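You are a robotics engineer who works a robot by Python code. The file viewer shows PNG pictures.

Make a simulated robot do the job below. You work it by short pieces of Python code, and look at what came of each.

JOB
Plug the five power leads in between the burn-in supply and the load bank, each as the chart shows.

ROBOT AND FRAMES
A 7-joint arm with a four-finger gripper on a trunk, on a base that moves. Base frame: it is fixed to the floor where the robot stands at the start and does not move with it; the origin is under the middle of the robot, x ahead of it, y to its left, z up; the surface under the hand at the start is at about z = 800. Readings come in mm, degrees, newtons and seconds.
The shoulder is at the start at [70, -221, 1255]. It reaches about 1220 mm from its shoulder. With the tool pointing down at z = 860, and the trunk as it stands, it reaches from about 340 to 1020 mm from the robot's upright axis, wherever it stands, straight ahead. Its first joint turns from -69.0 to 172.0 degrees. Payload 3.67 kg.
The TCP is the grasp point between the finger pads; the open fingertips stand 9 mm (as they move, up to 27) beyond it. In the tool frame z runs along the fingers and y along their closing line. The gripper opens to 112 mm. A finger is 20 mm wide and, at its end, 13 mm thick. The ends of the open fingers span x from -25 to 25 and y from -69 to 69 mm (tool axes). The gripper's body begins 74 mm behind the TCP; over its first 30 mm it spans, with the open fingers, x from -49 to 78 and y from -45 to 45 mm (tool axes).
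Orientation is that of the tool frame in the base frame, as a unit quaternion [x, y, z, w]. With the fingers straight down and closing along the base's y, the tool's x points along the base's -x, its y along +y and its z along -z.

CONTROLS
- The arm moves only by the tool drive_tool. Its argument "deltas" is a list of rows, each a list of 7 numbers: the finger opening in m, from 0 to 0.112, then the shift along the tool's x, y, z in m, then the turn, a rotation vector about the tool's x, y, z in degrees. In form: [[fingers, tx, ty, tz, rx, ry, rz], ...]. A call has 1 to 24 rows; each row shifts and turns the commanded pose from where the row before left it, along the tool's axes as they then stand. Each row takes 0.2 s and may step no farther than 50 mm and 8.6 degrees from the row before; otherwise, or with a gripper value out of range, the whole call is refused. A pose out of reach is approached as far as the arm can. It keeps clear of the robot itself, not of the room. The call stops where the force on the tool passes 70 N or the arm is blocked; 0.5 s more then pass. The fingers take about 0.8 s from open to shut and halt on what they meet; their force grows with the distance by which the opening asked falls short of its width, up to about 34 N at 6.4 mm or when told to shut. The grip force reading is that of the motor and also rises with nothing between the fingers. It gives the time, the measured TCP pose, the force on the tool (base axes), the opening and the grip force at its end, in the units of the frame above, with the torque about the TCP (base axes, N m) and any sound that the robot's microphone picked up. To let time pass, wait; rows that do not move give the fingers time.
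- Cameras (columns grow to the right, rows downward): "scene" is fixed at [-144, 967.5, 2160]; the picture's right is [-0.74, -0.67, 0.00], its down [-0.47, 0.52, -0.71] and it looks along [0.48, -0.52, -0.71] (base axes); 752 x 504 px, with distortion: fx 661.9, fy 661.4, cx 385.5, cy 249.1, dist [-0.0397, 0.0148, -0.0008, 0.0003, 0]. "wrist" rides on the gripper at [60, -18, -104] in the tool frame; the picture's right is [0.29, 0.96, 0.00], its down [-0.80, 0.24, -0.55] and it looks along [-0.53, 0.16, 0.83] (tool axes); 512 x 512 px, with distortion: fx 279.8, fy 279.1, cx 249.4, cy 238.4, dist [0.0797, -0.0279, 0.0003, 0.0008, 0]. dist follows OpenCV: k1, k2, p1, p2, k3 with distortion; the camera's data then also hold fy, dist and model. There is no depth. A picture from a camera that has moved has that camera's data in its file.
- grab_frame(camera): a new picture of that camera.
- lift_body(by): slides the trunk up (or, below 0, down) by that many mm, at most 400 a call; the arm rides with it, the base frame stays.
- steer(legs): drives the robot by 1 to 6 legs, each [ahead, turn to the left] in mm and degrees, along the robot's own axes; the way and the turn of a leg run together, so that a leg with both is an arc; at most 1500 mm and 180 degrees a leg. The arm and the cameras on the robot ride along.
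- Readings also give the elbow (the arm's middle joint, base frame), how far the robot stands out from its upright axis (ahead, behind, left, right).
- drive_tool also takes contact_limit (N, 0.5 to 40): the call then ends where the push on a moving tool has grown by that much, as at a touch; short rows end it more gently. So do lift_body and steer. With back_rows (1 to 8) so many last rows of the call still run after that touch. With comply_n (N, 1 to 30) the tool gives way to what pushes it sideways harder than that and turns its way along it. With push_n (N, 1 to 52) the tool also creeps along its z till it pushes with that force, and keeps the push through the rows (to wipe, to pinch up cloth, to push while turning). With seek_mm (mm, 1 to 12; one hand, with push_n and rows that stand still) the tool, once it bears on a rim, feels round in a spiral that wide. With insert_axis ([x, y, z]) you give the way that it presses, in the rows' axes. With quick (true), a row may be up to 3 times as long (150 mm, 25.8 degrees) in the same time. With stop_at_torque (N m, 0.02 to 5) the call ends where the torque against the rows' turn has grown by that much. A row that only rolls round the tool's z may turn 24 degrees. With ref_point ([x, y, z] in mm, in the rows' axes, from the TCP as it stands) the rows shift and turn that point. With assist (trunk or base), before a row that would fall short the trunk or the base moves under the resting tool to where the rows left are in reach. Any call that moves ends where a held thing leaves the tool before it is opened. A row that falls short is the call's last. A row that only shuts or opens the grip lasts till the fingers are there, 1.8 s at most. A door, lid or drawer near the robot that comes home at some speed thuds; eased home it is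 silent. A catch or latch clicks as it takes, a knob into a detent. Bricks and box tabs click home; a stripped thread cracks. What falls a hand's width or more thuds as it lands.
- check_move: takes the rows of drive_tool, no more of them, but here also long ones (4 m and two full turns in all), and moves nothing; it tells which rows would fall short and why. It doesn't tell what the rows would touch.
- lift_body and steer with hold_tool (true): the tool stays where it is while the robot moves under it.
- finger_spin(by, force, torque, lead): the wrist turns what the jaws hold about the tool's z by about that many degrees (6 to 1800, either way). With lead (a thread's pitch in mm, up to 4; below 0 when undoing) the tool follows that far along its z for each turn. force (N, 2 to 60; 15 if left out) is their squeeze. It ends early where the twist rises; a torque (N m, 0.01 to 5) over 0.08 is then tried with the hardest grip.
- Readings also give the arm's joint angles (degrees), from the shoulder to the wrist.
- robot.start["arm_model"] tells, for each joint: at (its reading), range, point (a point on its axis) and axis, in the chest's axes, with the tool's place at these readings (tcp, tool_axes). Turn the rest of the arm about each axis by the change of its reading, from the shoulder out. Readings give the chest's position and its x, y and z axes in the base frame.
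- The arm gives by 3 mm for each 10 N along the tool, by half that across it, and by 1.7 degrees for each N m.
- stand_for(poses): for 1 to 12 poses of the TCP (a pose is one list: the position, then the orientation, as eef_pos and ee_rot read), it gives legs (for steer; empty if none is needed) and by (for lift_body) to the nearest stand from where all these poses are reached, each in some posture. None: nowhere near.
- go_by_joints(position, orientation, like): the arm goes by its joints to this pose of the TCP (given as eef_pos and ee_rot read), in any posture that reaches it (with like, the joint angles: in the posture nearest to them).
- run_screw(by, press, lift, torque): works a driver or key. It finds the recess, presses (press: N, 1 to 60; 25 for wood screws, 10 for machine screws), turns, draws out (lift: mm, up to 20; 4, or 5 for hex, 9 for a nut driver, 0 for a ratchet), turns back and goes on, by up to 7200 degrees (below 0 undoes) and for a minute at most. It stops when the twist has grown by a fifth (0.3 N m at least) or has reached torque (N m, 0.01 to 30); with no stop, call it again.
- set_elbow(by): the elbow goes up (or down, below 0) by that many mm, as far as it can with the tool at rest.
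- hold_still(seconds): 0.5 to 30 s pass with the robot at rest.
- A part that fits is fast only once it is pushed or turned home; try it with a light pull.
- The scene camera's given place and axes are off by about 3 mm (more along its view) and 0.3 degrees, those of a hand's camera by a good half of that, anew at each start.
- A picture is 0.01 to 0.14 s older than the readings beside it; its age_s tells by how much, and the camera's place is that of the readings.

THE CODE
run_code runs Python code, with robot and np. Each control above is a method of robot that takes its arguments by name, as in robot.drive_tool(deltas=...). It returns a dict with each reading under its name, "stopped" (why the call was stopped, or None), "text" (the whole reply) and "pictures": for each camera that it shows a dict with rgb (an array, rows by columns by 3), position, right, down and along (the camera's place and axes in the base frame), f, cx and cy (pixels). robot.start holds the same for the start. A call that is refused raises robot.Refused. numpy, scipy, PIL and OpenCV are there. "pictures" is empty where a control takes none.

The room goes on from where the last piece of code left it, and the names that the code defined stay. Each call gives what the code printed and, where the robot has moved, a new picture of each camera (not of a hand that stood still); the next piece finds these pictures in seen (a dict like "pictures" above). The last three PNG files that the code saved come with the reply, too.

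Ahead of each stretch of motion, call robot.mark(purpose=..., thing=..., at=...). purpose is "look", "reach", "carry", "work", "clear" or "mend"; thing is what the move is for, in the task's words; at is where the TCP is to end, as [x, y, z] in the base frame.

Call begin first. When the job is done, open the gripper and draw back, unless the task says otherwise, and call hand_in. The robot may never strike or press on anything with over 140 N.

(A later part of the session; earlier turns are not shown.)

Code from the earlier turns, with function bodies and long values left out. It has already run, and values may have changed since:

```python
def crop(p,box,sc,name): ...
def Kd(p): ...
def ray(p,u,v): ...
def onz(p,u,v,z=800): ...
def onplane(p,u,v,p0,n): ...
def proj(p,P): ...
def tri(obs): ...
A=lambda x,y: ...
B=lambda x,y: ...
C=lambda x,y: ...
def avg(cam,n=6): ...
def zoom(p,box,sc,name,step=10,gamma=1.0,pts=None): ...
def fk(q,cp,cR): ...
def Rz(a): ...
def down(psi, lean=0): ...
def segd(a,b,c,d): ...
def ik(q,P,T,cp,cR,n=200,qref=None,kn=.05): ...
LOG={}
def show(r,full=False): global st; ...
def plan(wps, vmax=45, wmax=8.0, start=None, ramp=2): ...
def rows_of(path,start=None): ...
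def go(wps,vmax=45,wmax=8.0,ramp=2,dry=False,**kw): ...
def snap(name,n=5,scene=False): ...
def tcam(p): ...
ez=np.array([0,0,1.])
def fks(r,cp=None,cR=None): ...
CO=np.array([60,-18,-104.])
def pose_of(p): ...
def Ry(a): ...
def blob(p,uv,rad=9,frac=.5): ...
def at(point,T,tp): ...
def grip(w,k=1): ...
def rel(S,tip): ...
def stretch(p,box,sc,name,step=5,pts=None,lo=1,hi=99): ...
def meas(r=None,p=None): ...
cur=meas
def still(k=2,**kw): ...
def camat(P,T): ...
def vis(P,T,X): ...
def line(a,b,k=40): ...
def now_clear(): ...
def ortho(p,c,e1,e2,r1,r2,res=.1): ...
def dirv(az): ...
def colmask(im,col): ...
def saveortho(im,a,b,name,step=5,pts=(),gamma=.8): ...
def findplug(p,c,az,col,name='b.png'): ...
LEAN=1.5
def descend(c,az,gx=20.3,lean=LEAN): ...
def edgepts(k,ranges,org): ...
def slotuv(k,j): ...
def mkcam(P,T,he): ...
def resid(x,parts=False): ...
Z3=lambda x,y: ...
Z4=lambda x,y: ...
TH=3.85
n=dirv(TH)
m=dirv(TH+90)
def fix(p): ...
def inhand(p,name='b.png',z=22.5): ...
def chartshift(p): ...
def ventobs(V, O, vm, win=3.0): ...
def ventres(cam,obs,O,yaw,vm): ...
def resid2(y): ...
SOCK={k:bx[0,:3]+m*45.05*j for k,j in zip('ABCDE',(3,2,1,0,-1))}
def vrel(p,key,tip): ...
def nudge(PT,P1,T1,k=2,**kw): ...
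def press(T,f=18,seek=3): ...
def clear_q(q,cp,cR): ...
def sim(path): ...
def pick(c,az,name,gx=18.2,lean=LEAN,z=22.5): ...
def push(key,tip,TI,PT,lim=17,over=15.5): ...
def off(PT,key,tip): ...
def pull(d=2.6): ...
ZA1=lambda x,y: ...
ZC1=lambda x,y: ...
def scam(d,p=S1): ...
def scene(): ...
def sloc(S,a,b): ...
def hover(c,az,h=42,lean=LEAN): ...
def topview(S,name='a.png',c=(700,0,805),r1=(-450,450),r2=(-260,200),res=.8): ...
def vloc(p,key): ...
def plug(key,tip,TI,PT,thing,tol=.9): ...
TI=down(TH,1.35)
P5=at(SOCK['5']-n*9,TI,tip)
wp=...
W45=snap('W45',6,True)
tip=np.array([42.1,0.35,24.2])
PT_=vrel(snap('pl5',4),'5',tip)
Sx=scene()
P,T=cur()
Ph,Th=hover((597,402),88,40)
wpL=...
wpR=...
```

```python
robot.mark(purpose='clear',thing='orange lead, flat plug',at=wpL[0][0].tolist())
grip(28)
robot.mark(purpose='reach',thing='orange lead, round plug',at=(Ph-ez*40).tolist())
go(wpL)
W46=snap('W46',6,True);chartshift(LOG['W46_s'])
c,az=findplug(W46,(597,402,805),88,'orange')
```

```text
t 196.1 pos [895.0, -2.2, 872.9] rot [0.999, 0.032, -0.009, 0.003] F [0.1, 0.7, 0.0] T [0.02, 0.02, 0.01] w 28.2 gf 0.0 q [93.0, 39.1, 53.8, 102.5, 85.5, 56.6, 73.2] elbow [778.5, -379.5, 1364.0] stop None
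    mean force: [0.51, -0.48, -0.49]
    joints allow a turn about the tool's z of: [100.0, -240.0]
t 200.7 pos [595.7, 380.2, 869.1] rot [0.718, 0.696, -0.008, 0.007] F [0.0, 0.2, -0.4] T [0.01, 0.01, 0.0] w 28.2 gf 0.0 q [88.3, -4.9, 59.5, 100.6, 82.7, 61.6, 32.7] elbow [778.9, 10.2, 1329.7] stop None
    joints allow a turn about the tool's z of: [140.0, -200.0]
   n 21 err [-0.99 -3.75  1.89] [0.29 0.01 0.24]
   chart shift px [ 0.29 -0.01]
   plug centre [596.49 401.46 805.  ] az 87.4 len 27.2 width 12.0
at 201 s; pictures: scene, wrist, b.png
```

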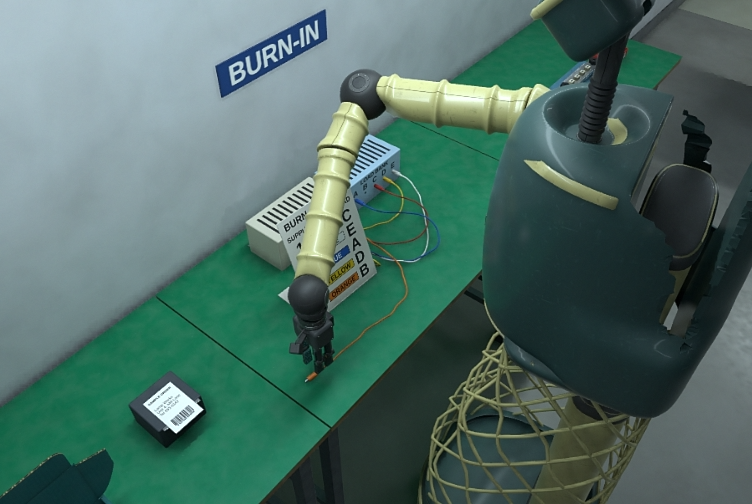

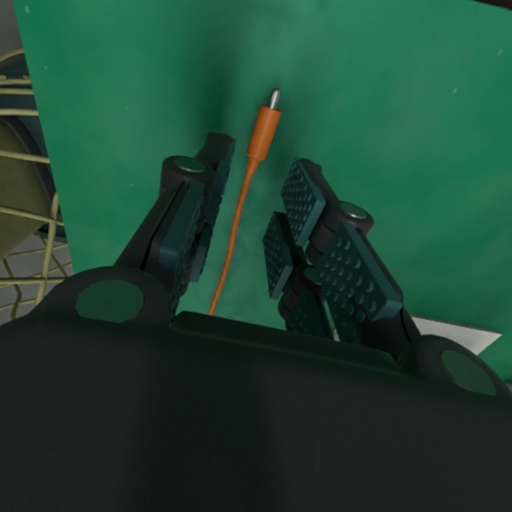

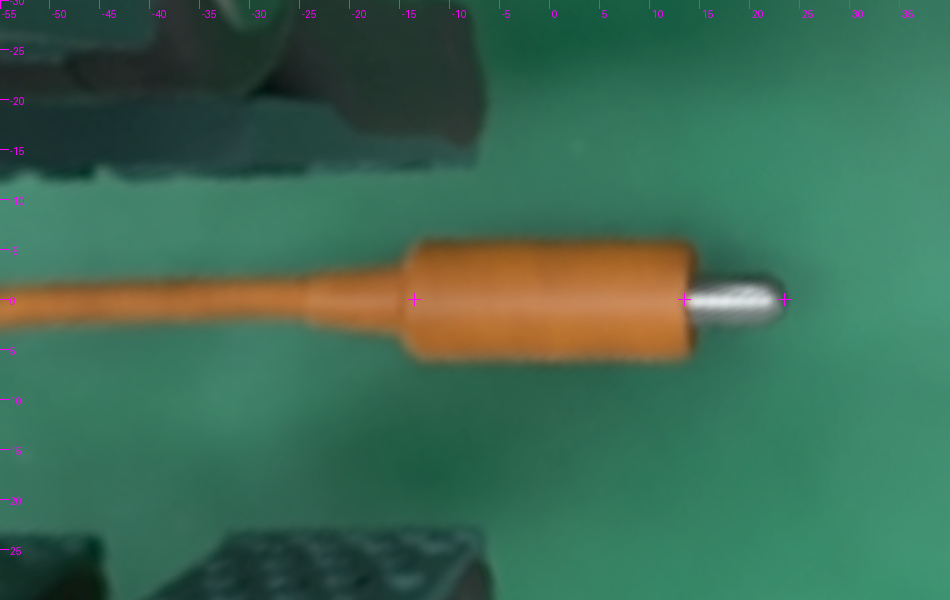

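```python
W47=pick(c,az,'W47',gx=18.2,z=22.8)
```

```text
t 203.4 pos [594.6, 385.4, 827.2] rot [0.723, 0.691, -0.009, 0.009] F [0.5, 0.6, -0.4] T [0.05, -0.03, 0.0] w 28.2 gf 0.5 q [85.3, -6.4, 57.4, 97.1, 81.1, 60.2, 33.0] elbow [774.1, 21.2, 1300.7] stop stopped in row 10: the force on the tool changed by as much as was asked; the commanded pose now lies on the row's line, as far along as the tool got
    joints allow a turn about the tool's z of: [180.0, -200.0]
    stopped in row 10: the force on the tool changed by as much as was asked; the commanded pose now lies on the row's line, as far along as the tool got
   n 10 err [-1.05  1.09  3.54] [-0.   -0.02 -0.07]
   touch [594.65 385.09 828.  ]
t 204.2 pos [595.0, 385.4, 827.0] rot [0.723, 0.691, -0.009, 0.009] F [-0.4, -0.7, 0.1] T [0.01, -0.03, 0.01] w 12.2 gf 33.6 q [85.3, -6.4, 57.3, 97.1, 81.0, 60.2, 33.0] elbow [774.1, 21.2, 1300.7] stop None
    mean force: [0.15, 0.04, -0.08]
    joints allow a turn about the tool's z of: [180.0, -200.0]
   grip at [595.14 384.91 827.61] up in tool [ -1.52   0.06 -57.28]
at 204 s; pictures: scene, wrist, b.png
```

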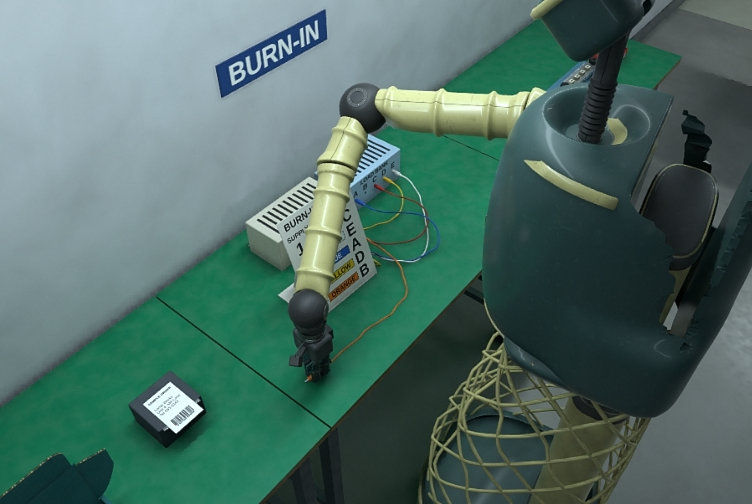

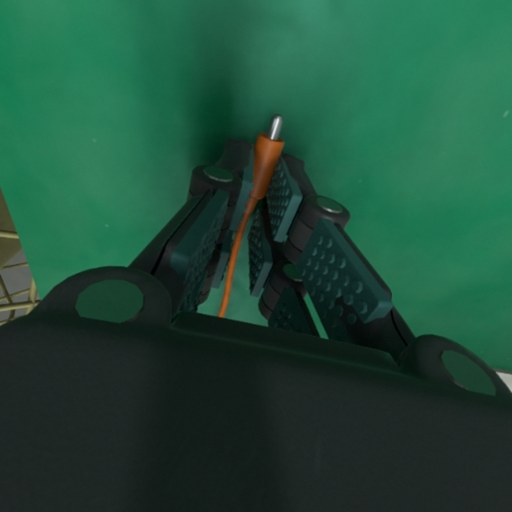

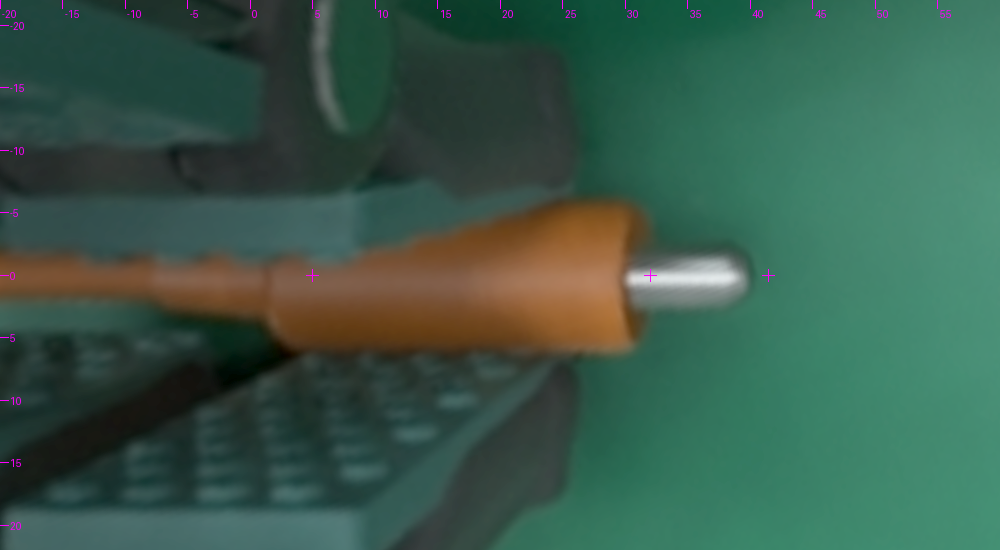

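```python
tip=np.array([39.9,0.1,22.5]);TI=down(TH,1.5);PB_=at(SOCK['B']-n*10,TI,tip)
robot.mark(purpose='carry',thing='orange lead, round plug to load B',at=PB_.tolist())
wp=[((597,360,892),down(85,1.5),0),((620,90,965),down(66,1.5)),((700,-150,960),down(38,1.5)),((835,-160,928),down(10,1.5)),(PB_-n*9+ez*18,TI),(PB_,TI)]
if sim(plan(wp,46))>15: go(wp,vmax=46)
W48=snap('W48',6,True);PT_=vrel(W48,'B',tip);inhand(W48,z=22.8);chartshift(LOG['W48_s'])
Za=zoom(LOG['W48_s'],(290,130,490,390),4,'a.png',step=20)
```

```text
sim: rows 22 min clearance forearm,ball,hand [107.5  155.97  85.04] end [164.32 157.32 153.78] q [ 99.  52.  45. 107.  86.  53.  63.] elbow [ 720. -484. 1391.]
t 209.1 pos [890.6, -147.3, 872.8] rot [0.999, 0.033, -0.012, 0.0] F [-0.5, 0.3, 0.8] T [-0.03, 0.03, 0.01] w 12.2 gf 33.9 q [98.8, 51.6, 45.1, 106.4, 85.8, 52.8, 63.0] elbow [719.9, -482.6, 1393.5] stop None
    joints allow a turn about the tool's z of: [110.0, -230.0]
   n 22 err [0.33 2.02 1.65] [ 0.01  0.   -0.06]
   vloc n 5 corr [ 0.08  0.78  0.06 -0.01 -0.    0.01]
   tip rel (depth,left,up) [-8.09  2.94  1.57] rot err [-0.    1.49 -0.04]
   chart shift px [0.04 0.02]
at 209 s; pictures: scene, wrist, b.png, a.png
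```

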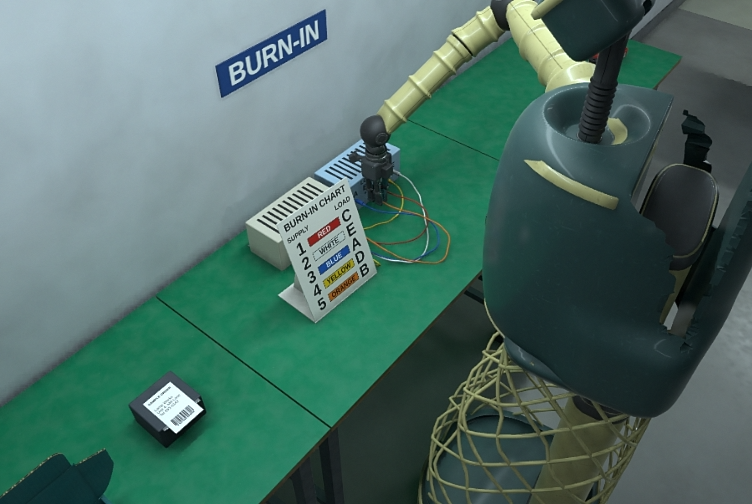

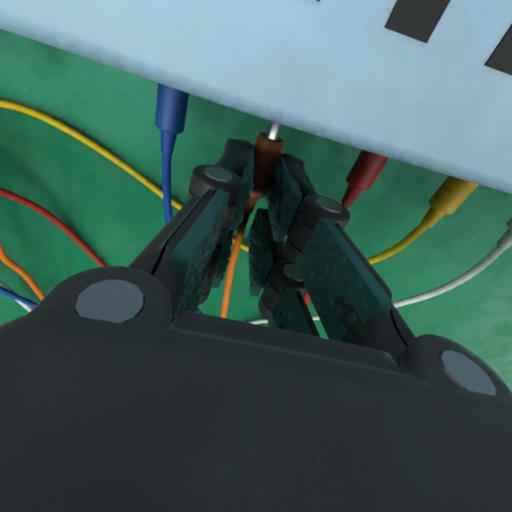

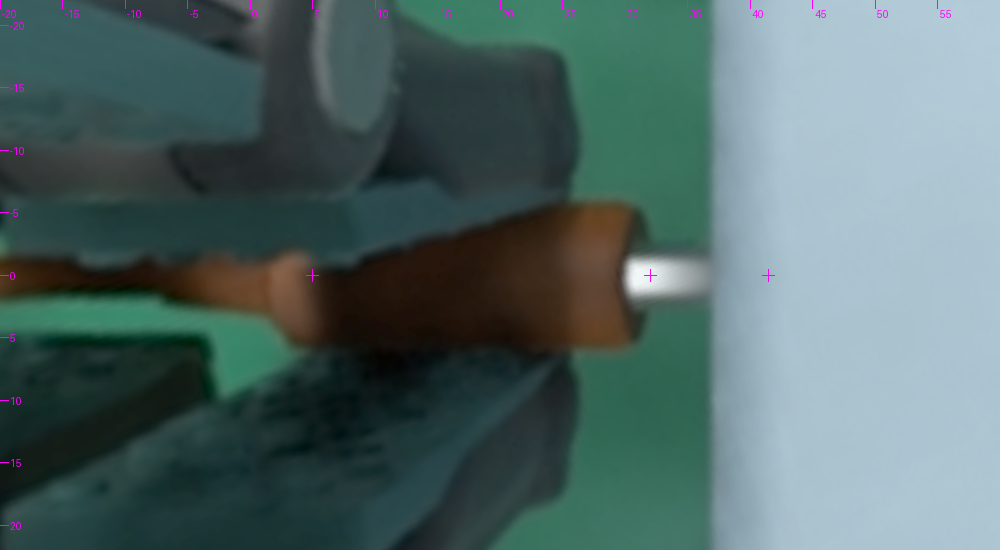

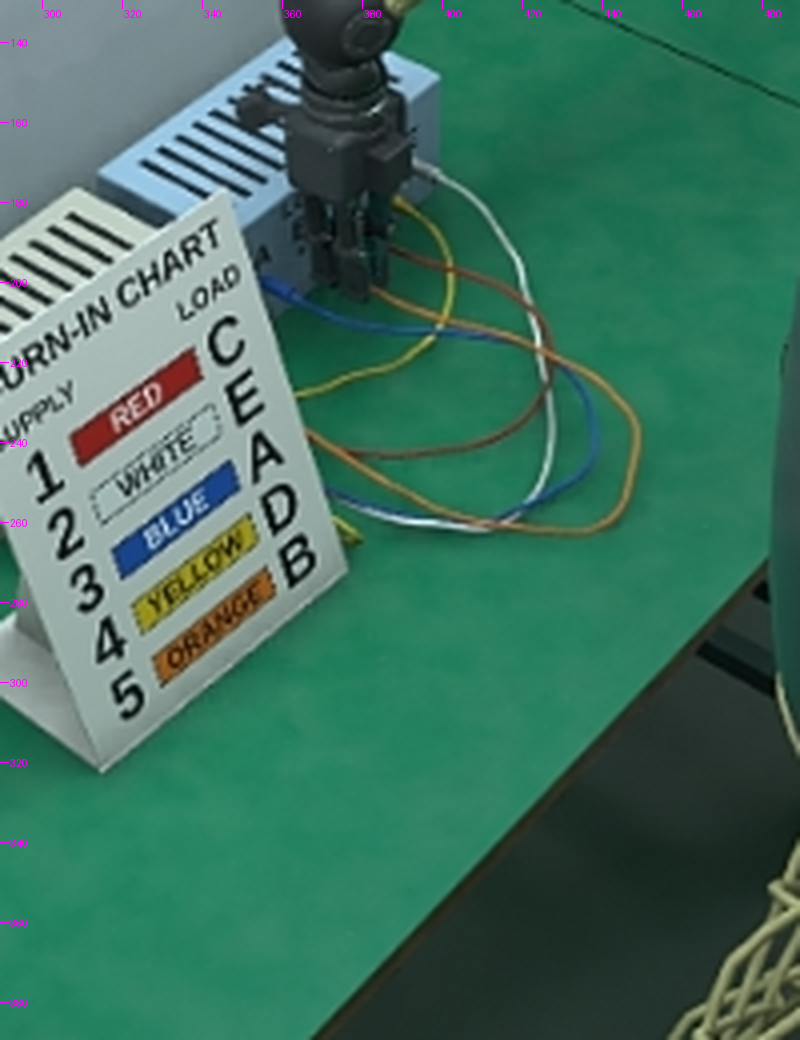

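```python
SOCK['B']=SOCK['B']+m*.5
PT_=plug('B',tip,TI,PT_,'orange lead, round plug into load B')
```

```text
t 210.2 pos [895.1, -148.4, 869.6] rot [0.999, 0.034, -0.012, 0.0] F [0.4, -0.4, -0.6] T [0.02, -0.03, -0.01] w 12.2 gf 33.6 q [98.6, 51.4, 45.2, 105.7, 86.2, 52.7, 62.3] elbow [723.6, -480.5, 1391.0] stop None
    joints allow a turn about the tool's z of: [110.0, -230.0]
   vloc n 12 corr [ 0.53  0.08  0.41 -0.01 -0.    0.01]
   tip rel (depth,left,up) [-3.28  0.15 -1.05] rot err [0.   1.51 0.04]
t 213.3 pos [908.0, -147.6, 870.8] rot [0.999, 0.034, -0.018, 0.0] F [-13.4, -1.1, 3.0] T [-0.02, 0.21, 0.0] w 12.2 gf 33.8 q [98.3, 50.6, 45.7, 103.5, 88.4, 53.0, 60.0] elbow [727.9, -475.4, 1391.5] stop None
    joints allow a turn about the tool's z of: [110.0, -230.0]
    heard: snap
   chart shift px [0.04 0.03]
   vloc n 27 corr [1.01 0.28 0.43 0.04 0.   0.  ]
   tip rel (depth,left,up) [10.05  0.   -0.42] rot err [0.08 2.02 0.1 ]
at 213 s; pictures: scene, wrist
```

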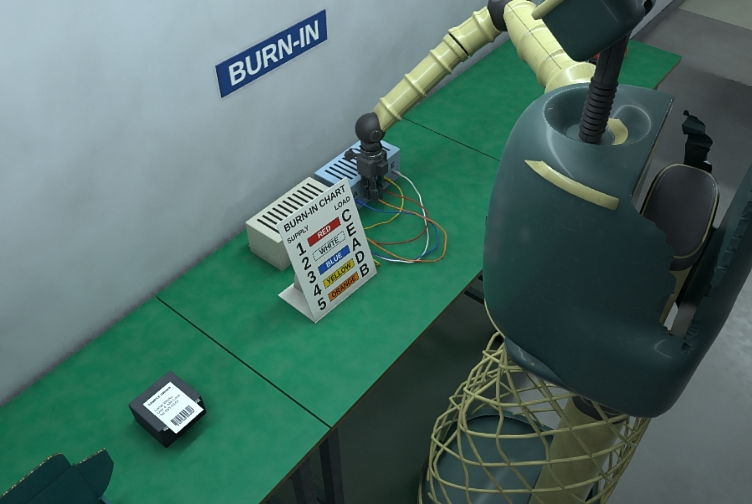

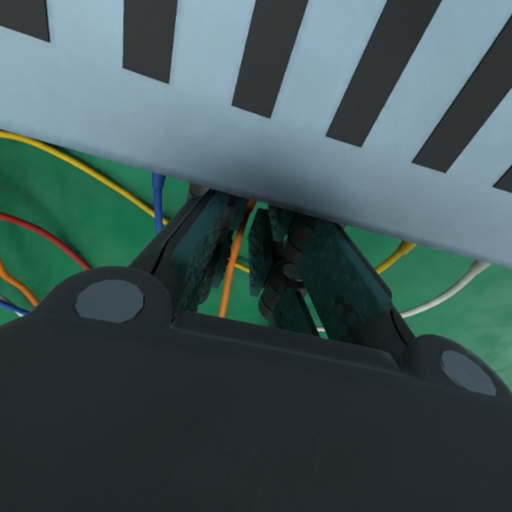

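```python
r=pull(6.9);PT_=vrel(snap('plB',4),'B',tip)
ALL=np.array([SOCK[k]-n*d for k in '12345ABCDE' for d in(0,30)])
out=[]
for psi in range(-60,30,10):
  for lean in (0,-10,-20):
    for x in (820,845,870):
      for y in(-160,-130,-100,-70):
        for z in (1000,1040,1080):
            T=down(psi,lean);P=np.array([x,y,z]);cp_=P+T@CO
            if (cp_-SOCK['A'])@n>-12: continue
            d,uv=vis(P,T,ALL)
            if d.min()>6: out.append((round(np.linalg.norm(P-[907,-148,871])+3*abs(psi-4)+3*abs(lean)),psi,lean,x,y,z,d.min(),round((cp_-SOCK['A'])@n)))
out.sort()
for o in out[:12]:print(o)
```

```text
t 214.8 pos [907.6, -147.7, 870.4] rot [0.999, 0.036, -0.01, 0.0] F [7.2, 2.1, 0.0] T [0.03, -0.11, 0.07] w 12.2 gf 34.0 q [98.6, 50.8, 45.4, 104.2, 87.1, 52.5, 61.0] elbow [723.5, -476.7, 1391.0] stop None
    mean force: [5.93, 2.13, -0.38]
    joints allow a turn about the tool's z of: [110.0, -230.0]
   vloc n 26 corr [ 0.4   0.02  0.07  0.06  0.01 -0.09]
   tip rel (depth,left,up) [10.06  0.   -0.31] rot err [0.14 1.22 0.14]
(311, 0, -20, 820, -70, 1080, np.float32(6.685), -91)
(358, -30, -10, 870, -70, 1080, np.float32(13.37), -19)
at 215 s; pictures: scene, wrist
```

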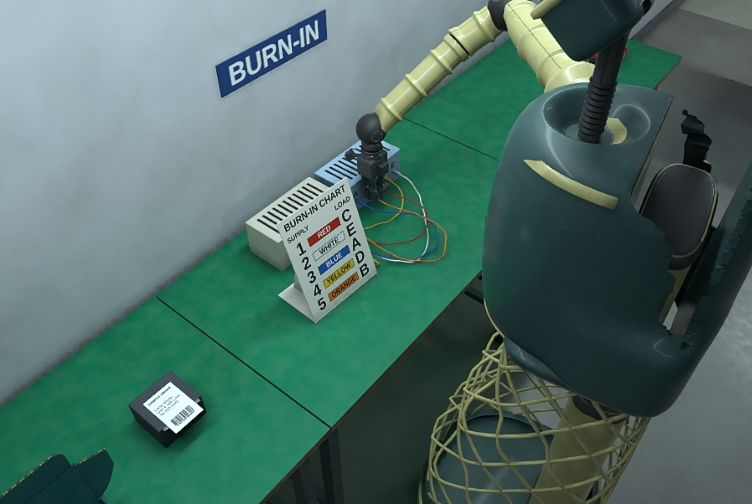

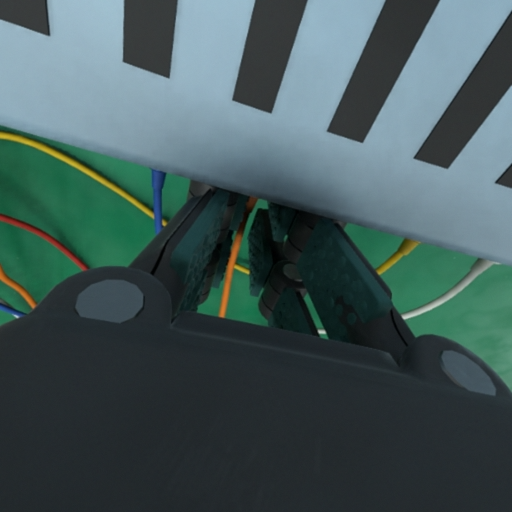

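```python
Tf=down(-12,-14);Pf=np.array([845,-72,1090]);print(vis(Pf,Tf,ALL)[0])
P,T=cur()
wp=[(P+[-6,0,48],down(TH,1),28),(Pf,Tf,60)]
if sim(plan(wp,35))>20:
    robot.mark(purpose='clear',thing='orange lead, round plug',at=Pf.tolist())
    grip(28);go(wp,vmax=35)
W49=snap('W49',10,True);chartshift(LOG['W49_s'])
V=fix(W49)
im,a,b=ortho(V,SOCK['5'],-m,-n,(-215,35),(-45,70),.2);saveortho(im,a,b,'a.png',step=20,pts=[(-45.05*k,d) for k in range(5) for d in(0,27.5)])
im,a,b=ortho(V,SOCK['E'],-m,-n,(-215,35),(-45,70),.2);saveortho(im,a,b,'b.png',step=20,pts=[(-45.05*k,d) for k in range(5) for d in(0,27.5)])
zoom(LOG['W49_s'],(230,120,480,340),4.5,'c.png',step=20);
```

```text
[ 0.    3.82 40.11 47.75 75.45 87.69 77.36 55.53 61.96 36.14 63.46 38.18 72.58 43.93 81.18 58.52 81.18 78.59 80.22 89.77]
   sim: rows 10 min clearance forearm,ball,hand [170.32 163.32  69.34] end [197.13 190.13  69.34] q [117.  52.  50. 127.  78.  67. 100.] elbow [ 694. -490. 1500.]
t 216.0 pos [907.5, -147.7, 870.5] rot [0.999, 0.034, -0.01, -0.001] F [0.6, 0.1, 0.8] T [-0.02, -0.02, 0.01] w 27.5 gf 0.1 q [98.5, 50.8, 45.5, 104.1, 87.3, 52.4, 60.8] elbow [723.5, -476.7, 1391.0] stop None
    mean force: [0.67, -0.1, -0.15]
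    joints allow a turn about the tool's z of: [110.0, -230.0]
t 218.6 pos [845.9, -73.2, 1089.5] rot [0.987, -0.104, 0.12, 0.015] F [0.6, 0.0, 0.5] T [0.05, -0.02, -0.01] w 60.5 gf 0.2 q [117.7, 51.4, 49.0, 126.7, 78.0, 67.2, 99.9] elbow [694.4, -484.6, 1502.1] stop None
    joints allow a turn about the tool's z of: [70.0, -270.0]
   n 10 err [ 0.71 -1.14  0.03] [-0.27  0.15 -0.15]
   chart shift px [0.04 0.03]
at 219 s; pictures: scene, wrist, a.png, b.png, c.png
```

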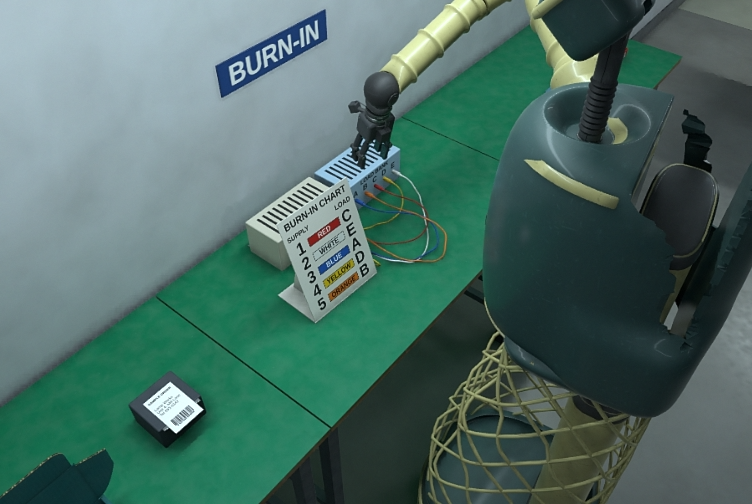

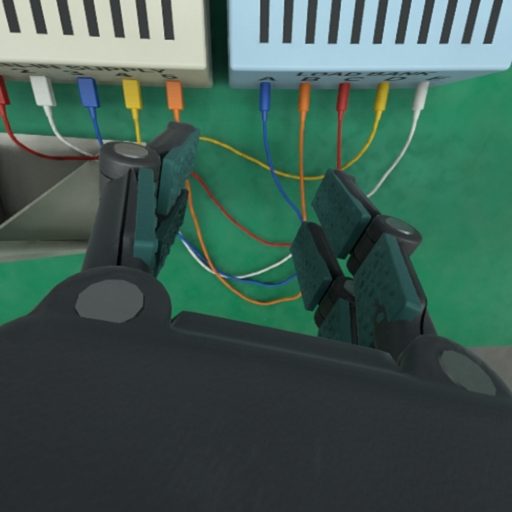

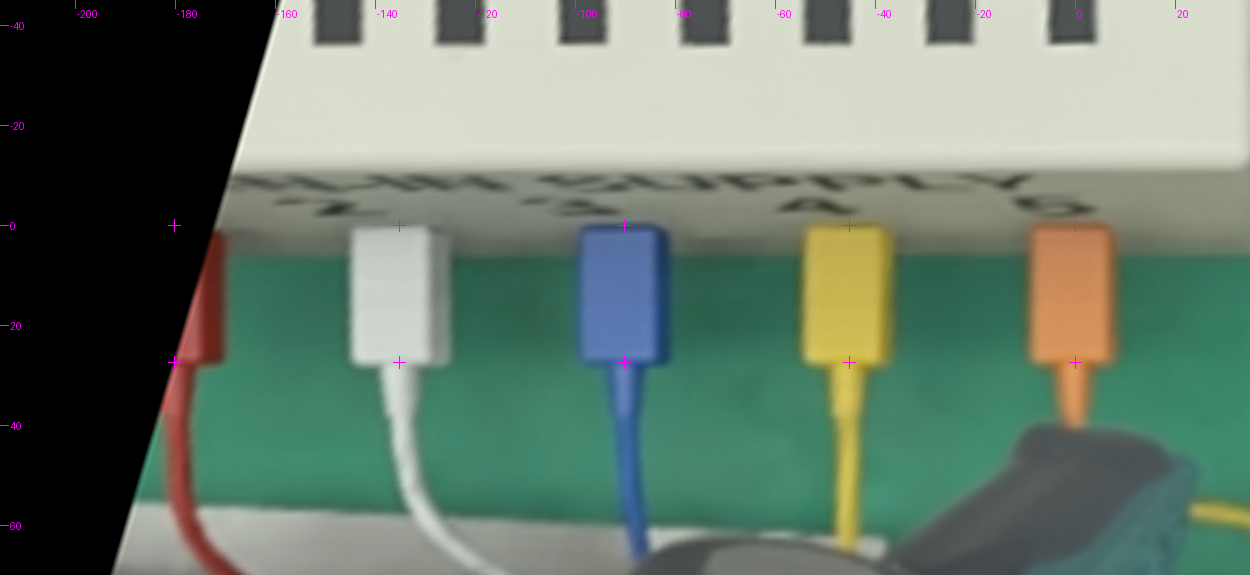

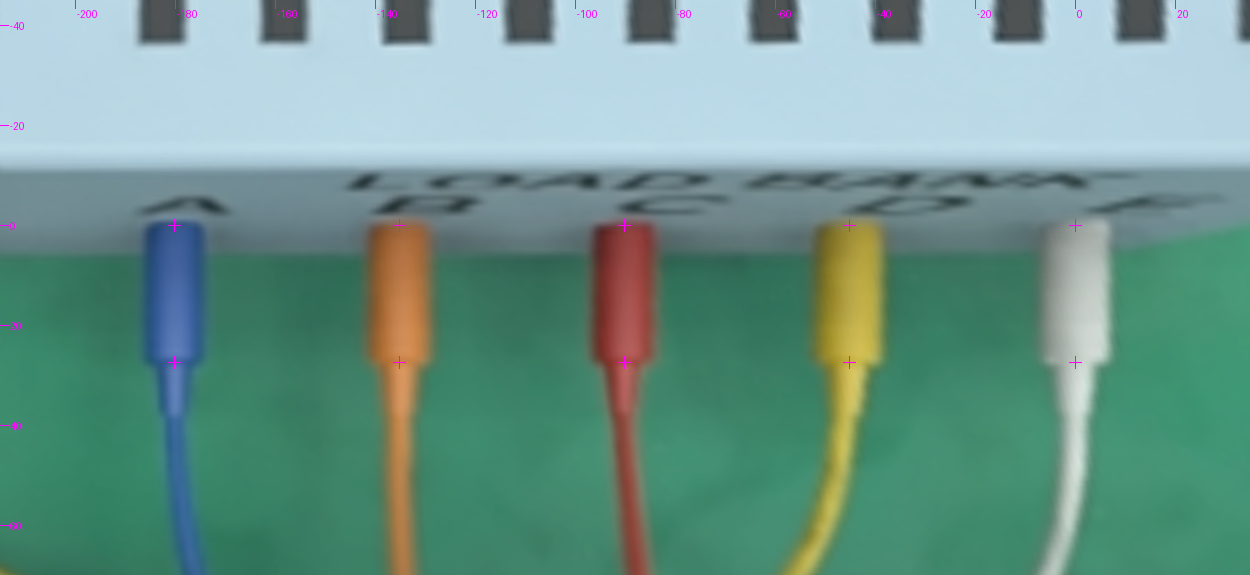

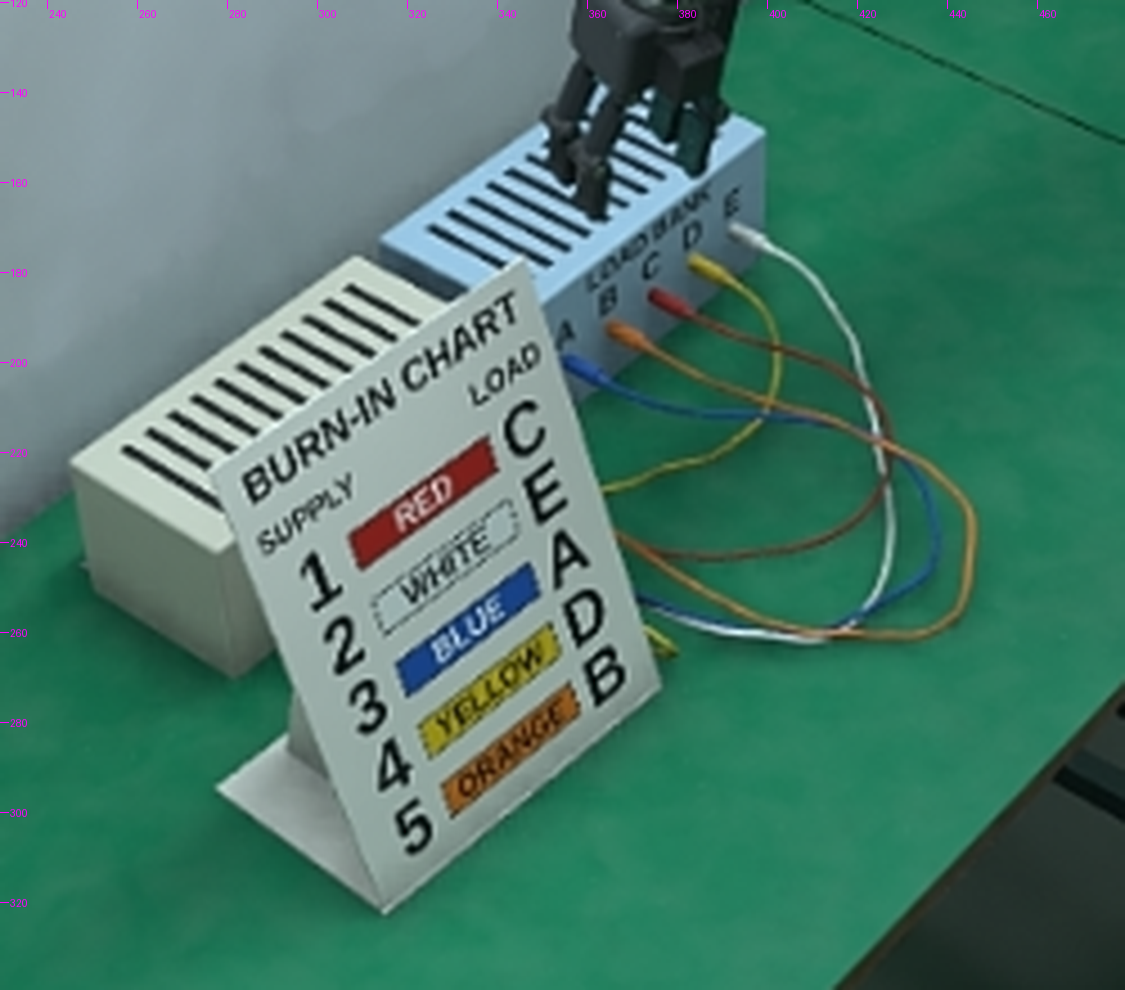

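Request:
hand_in()

```text
Handed in.
```

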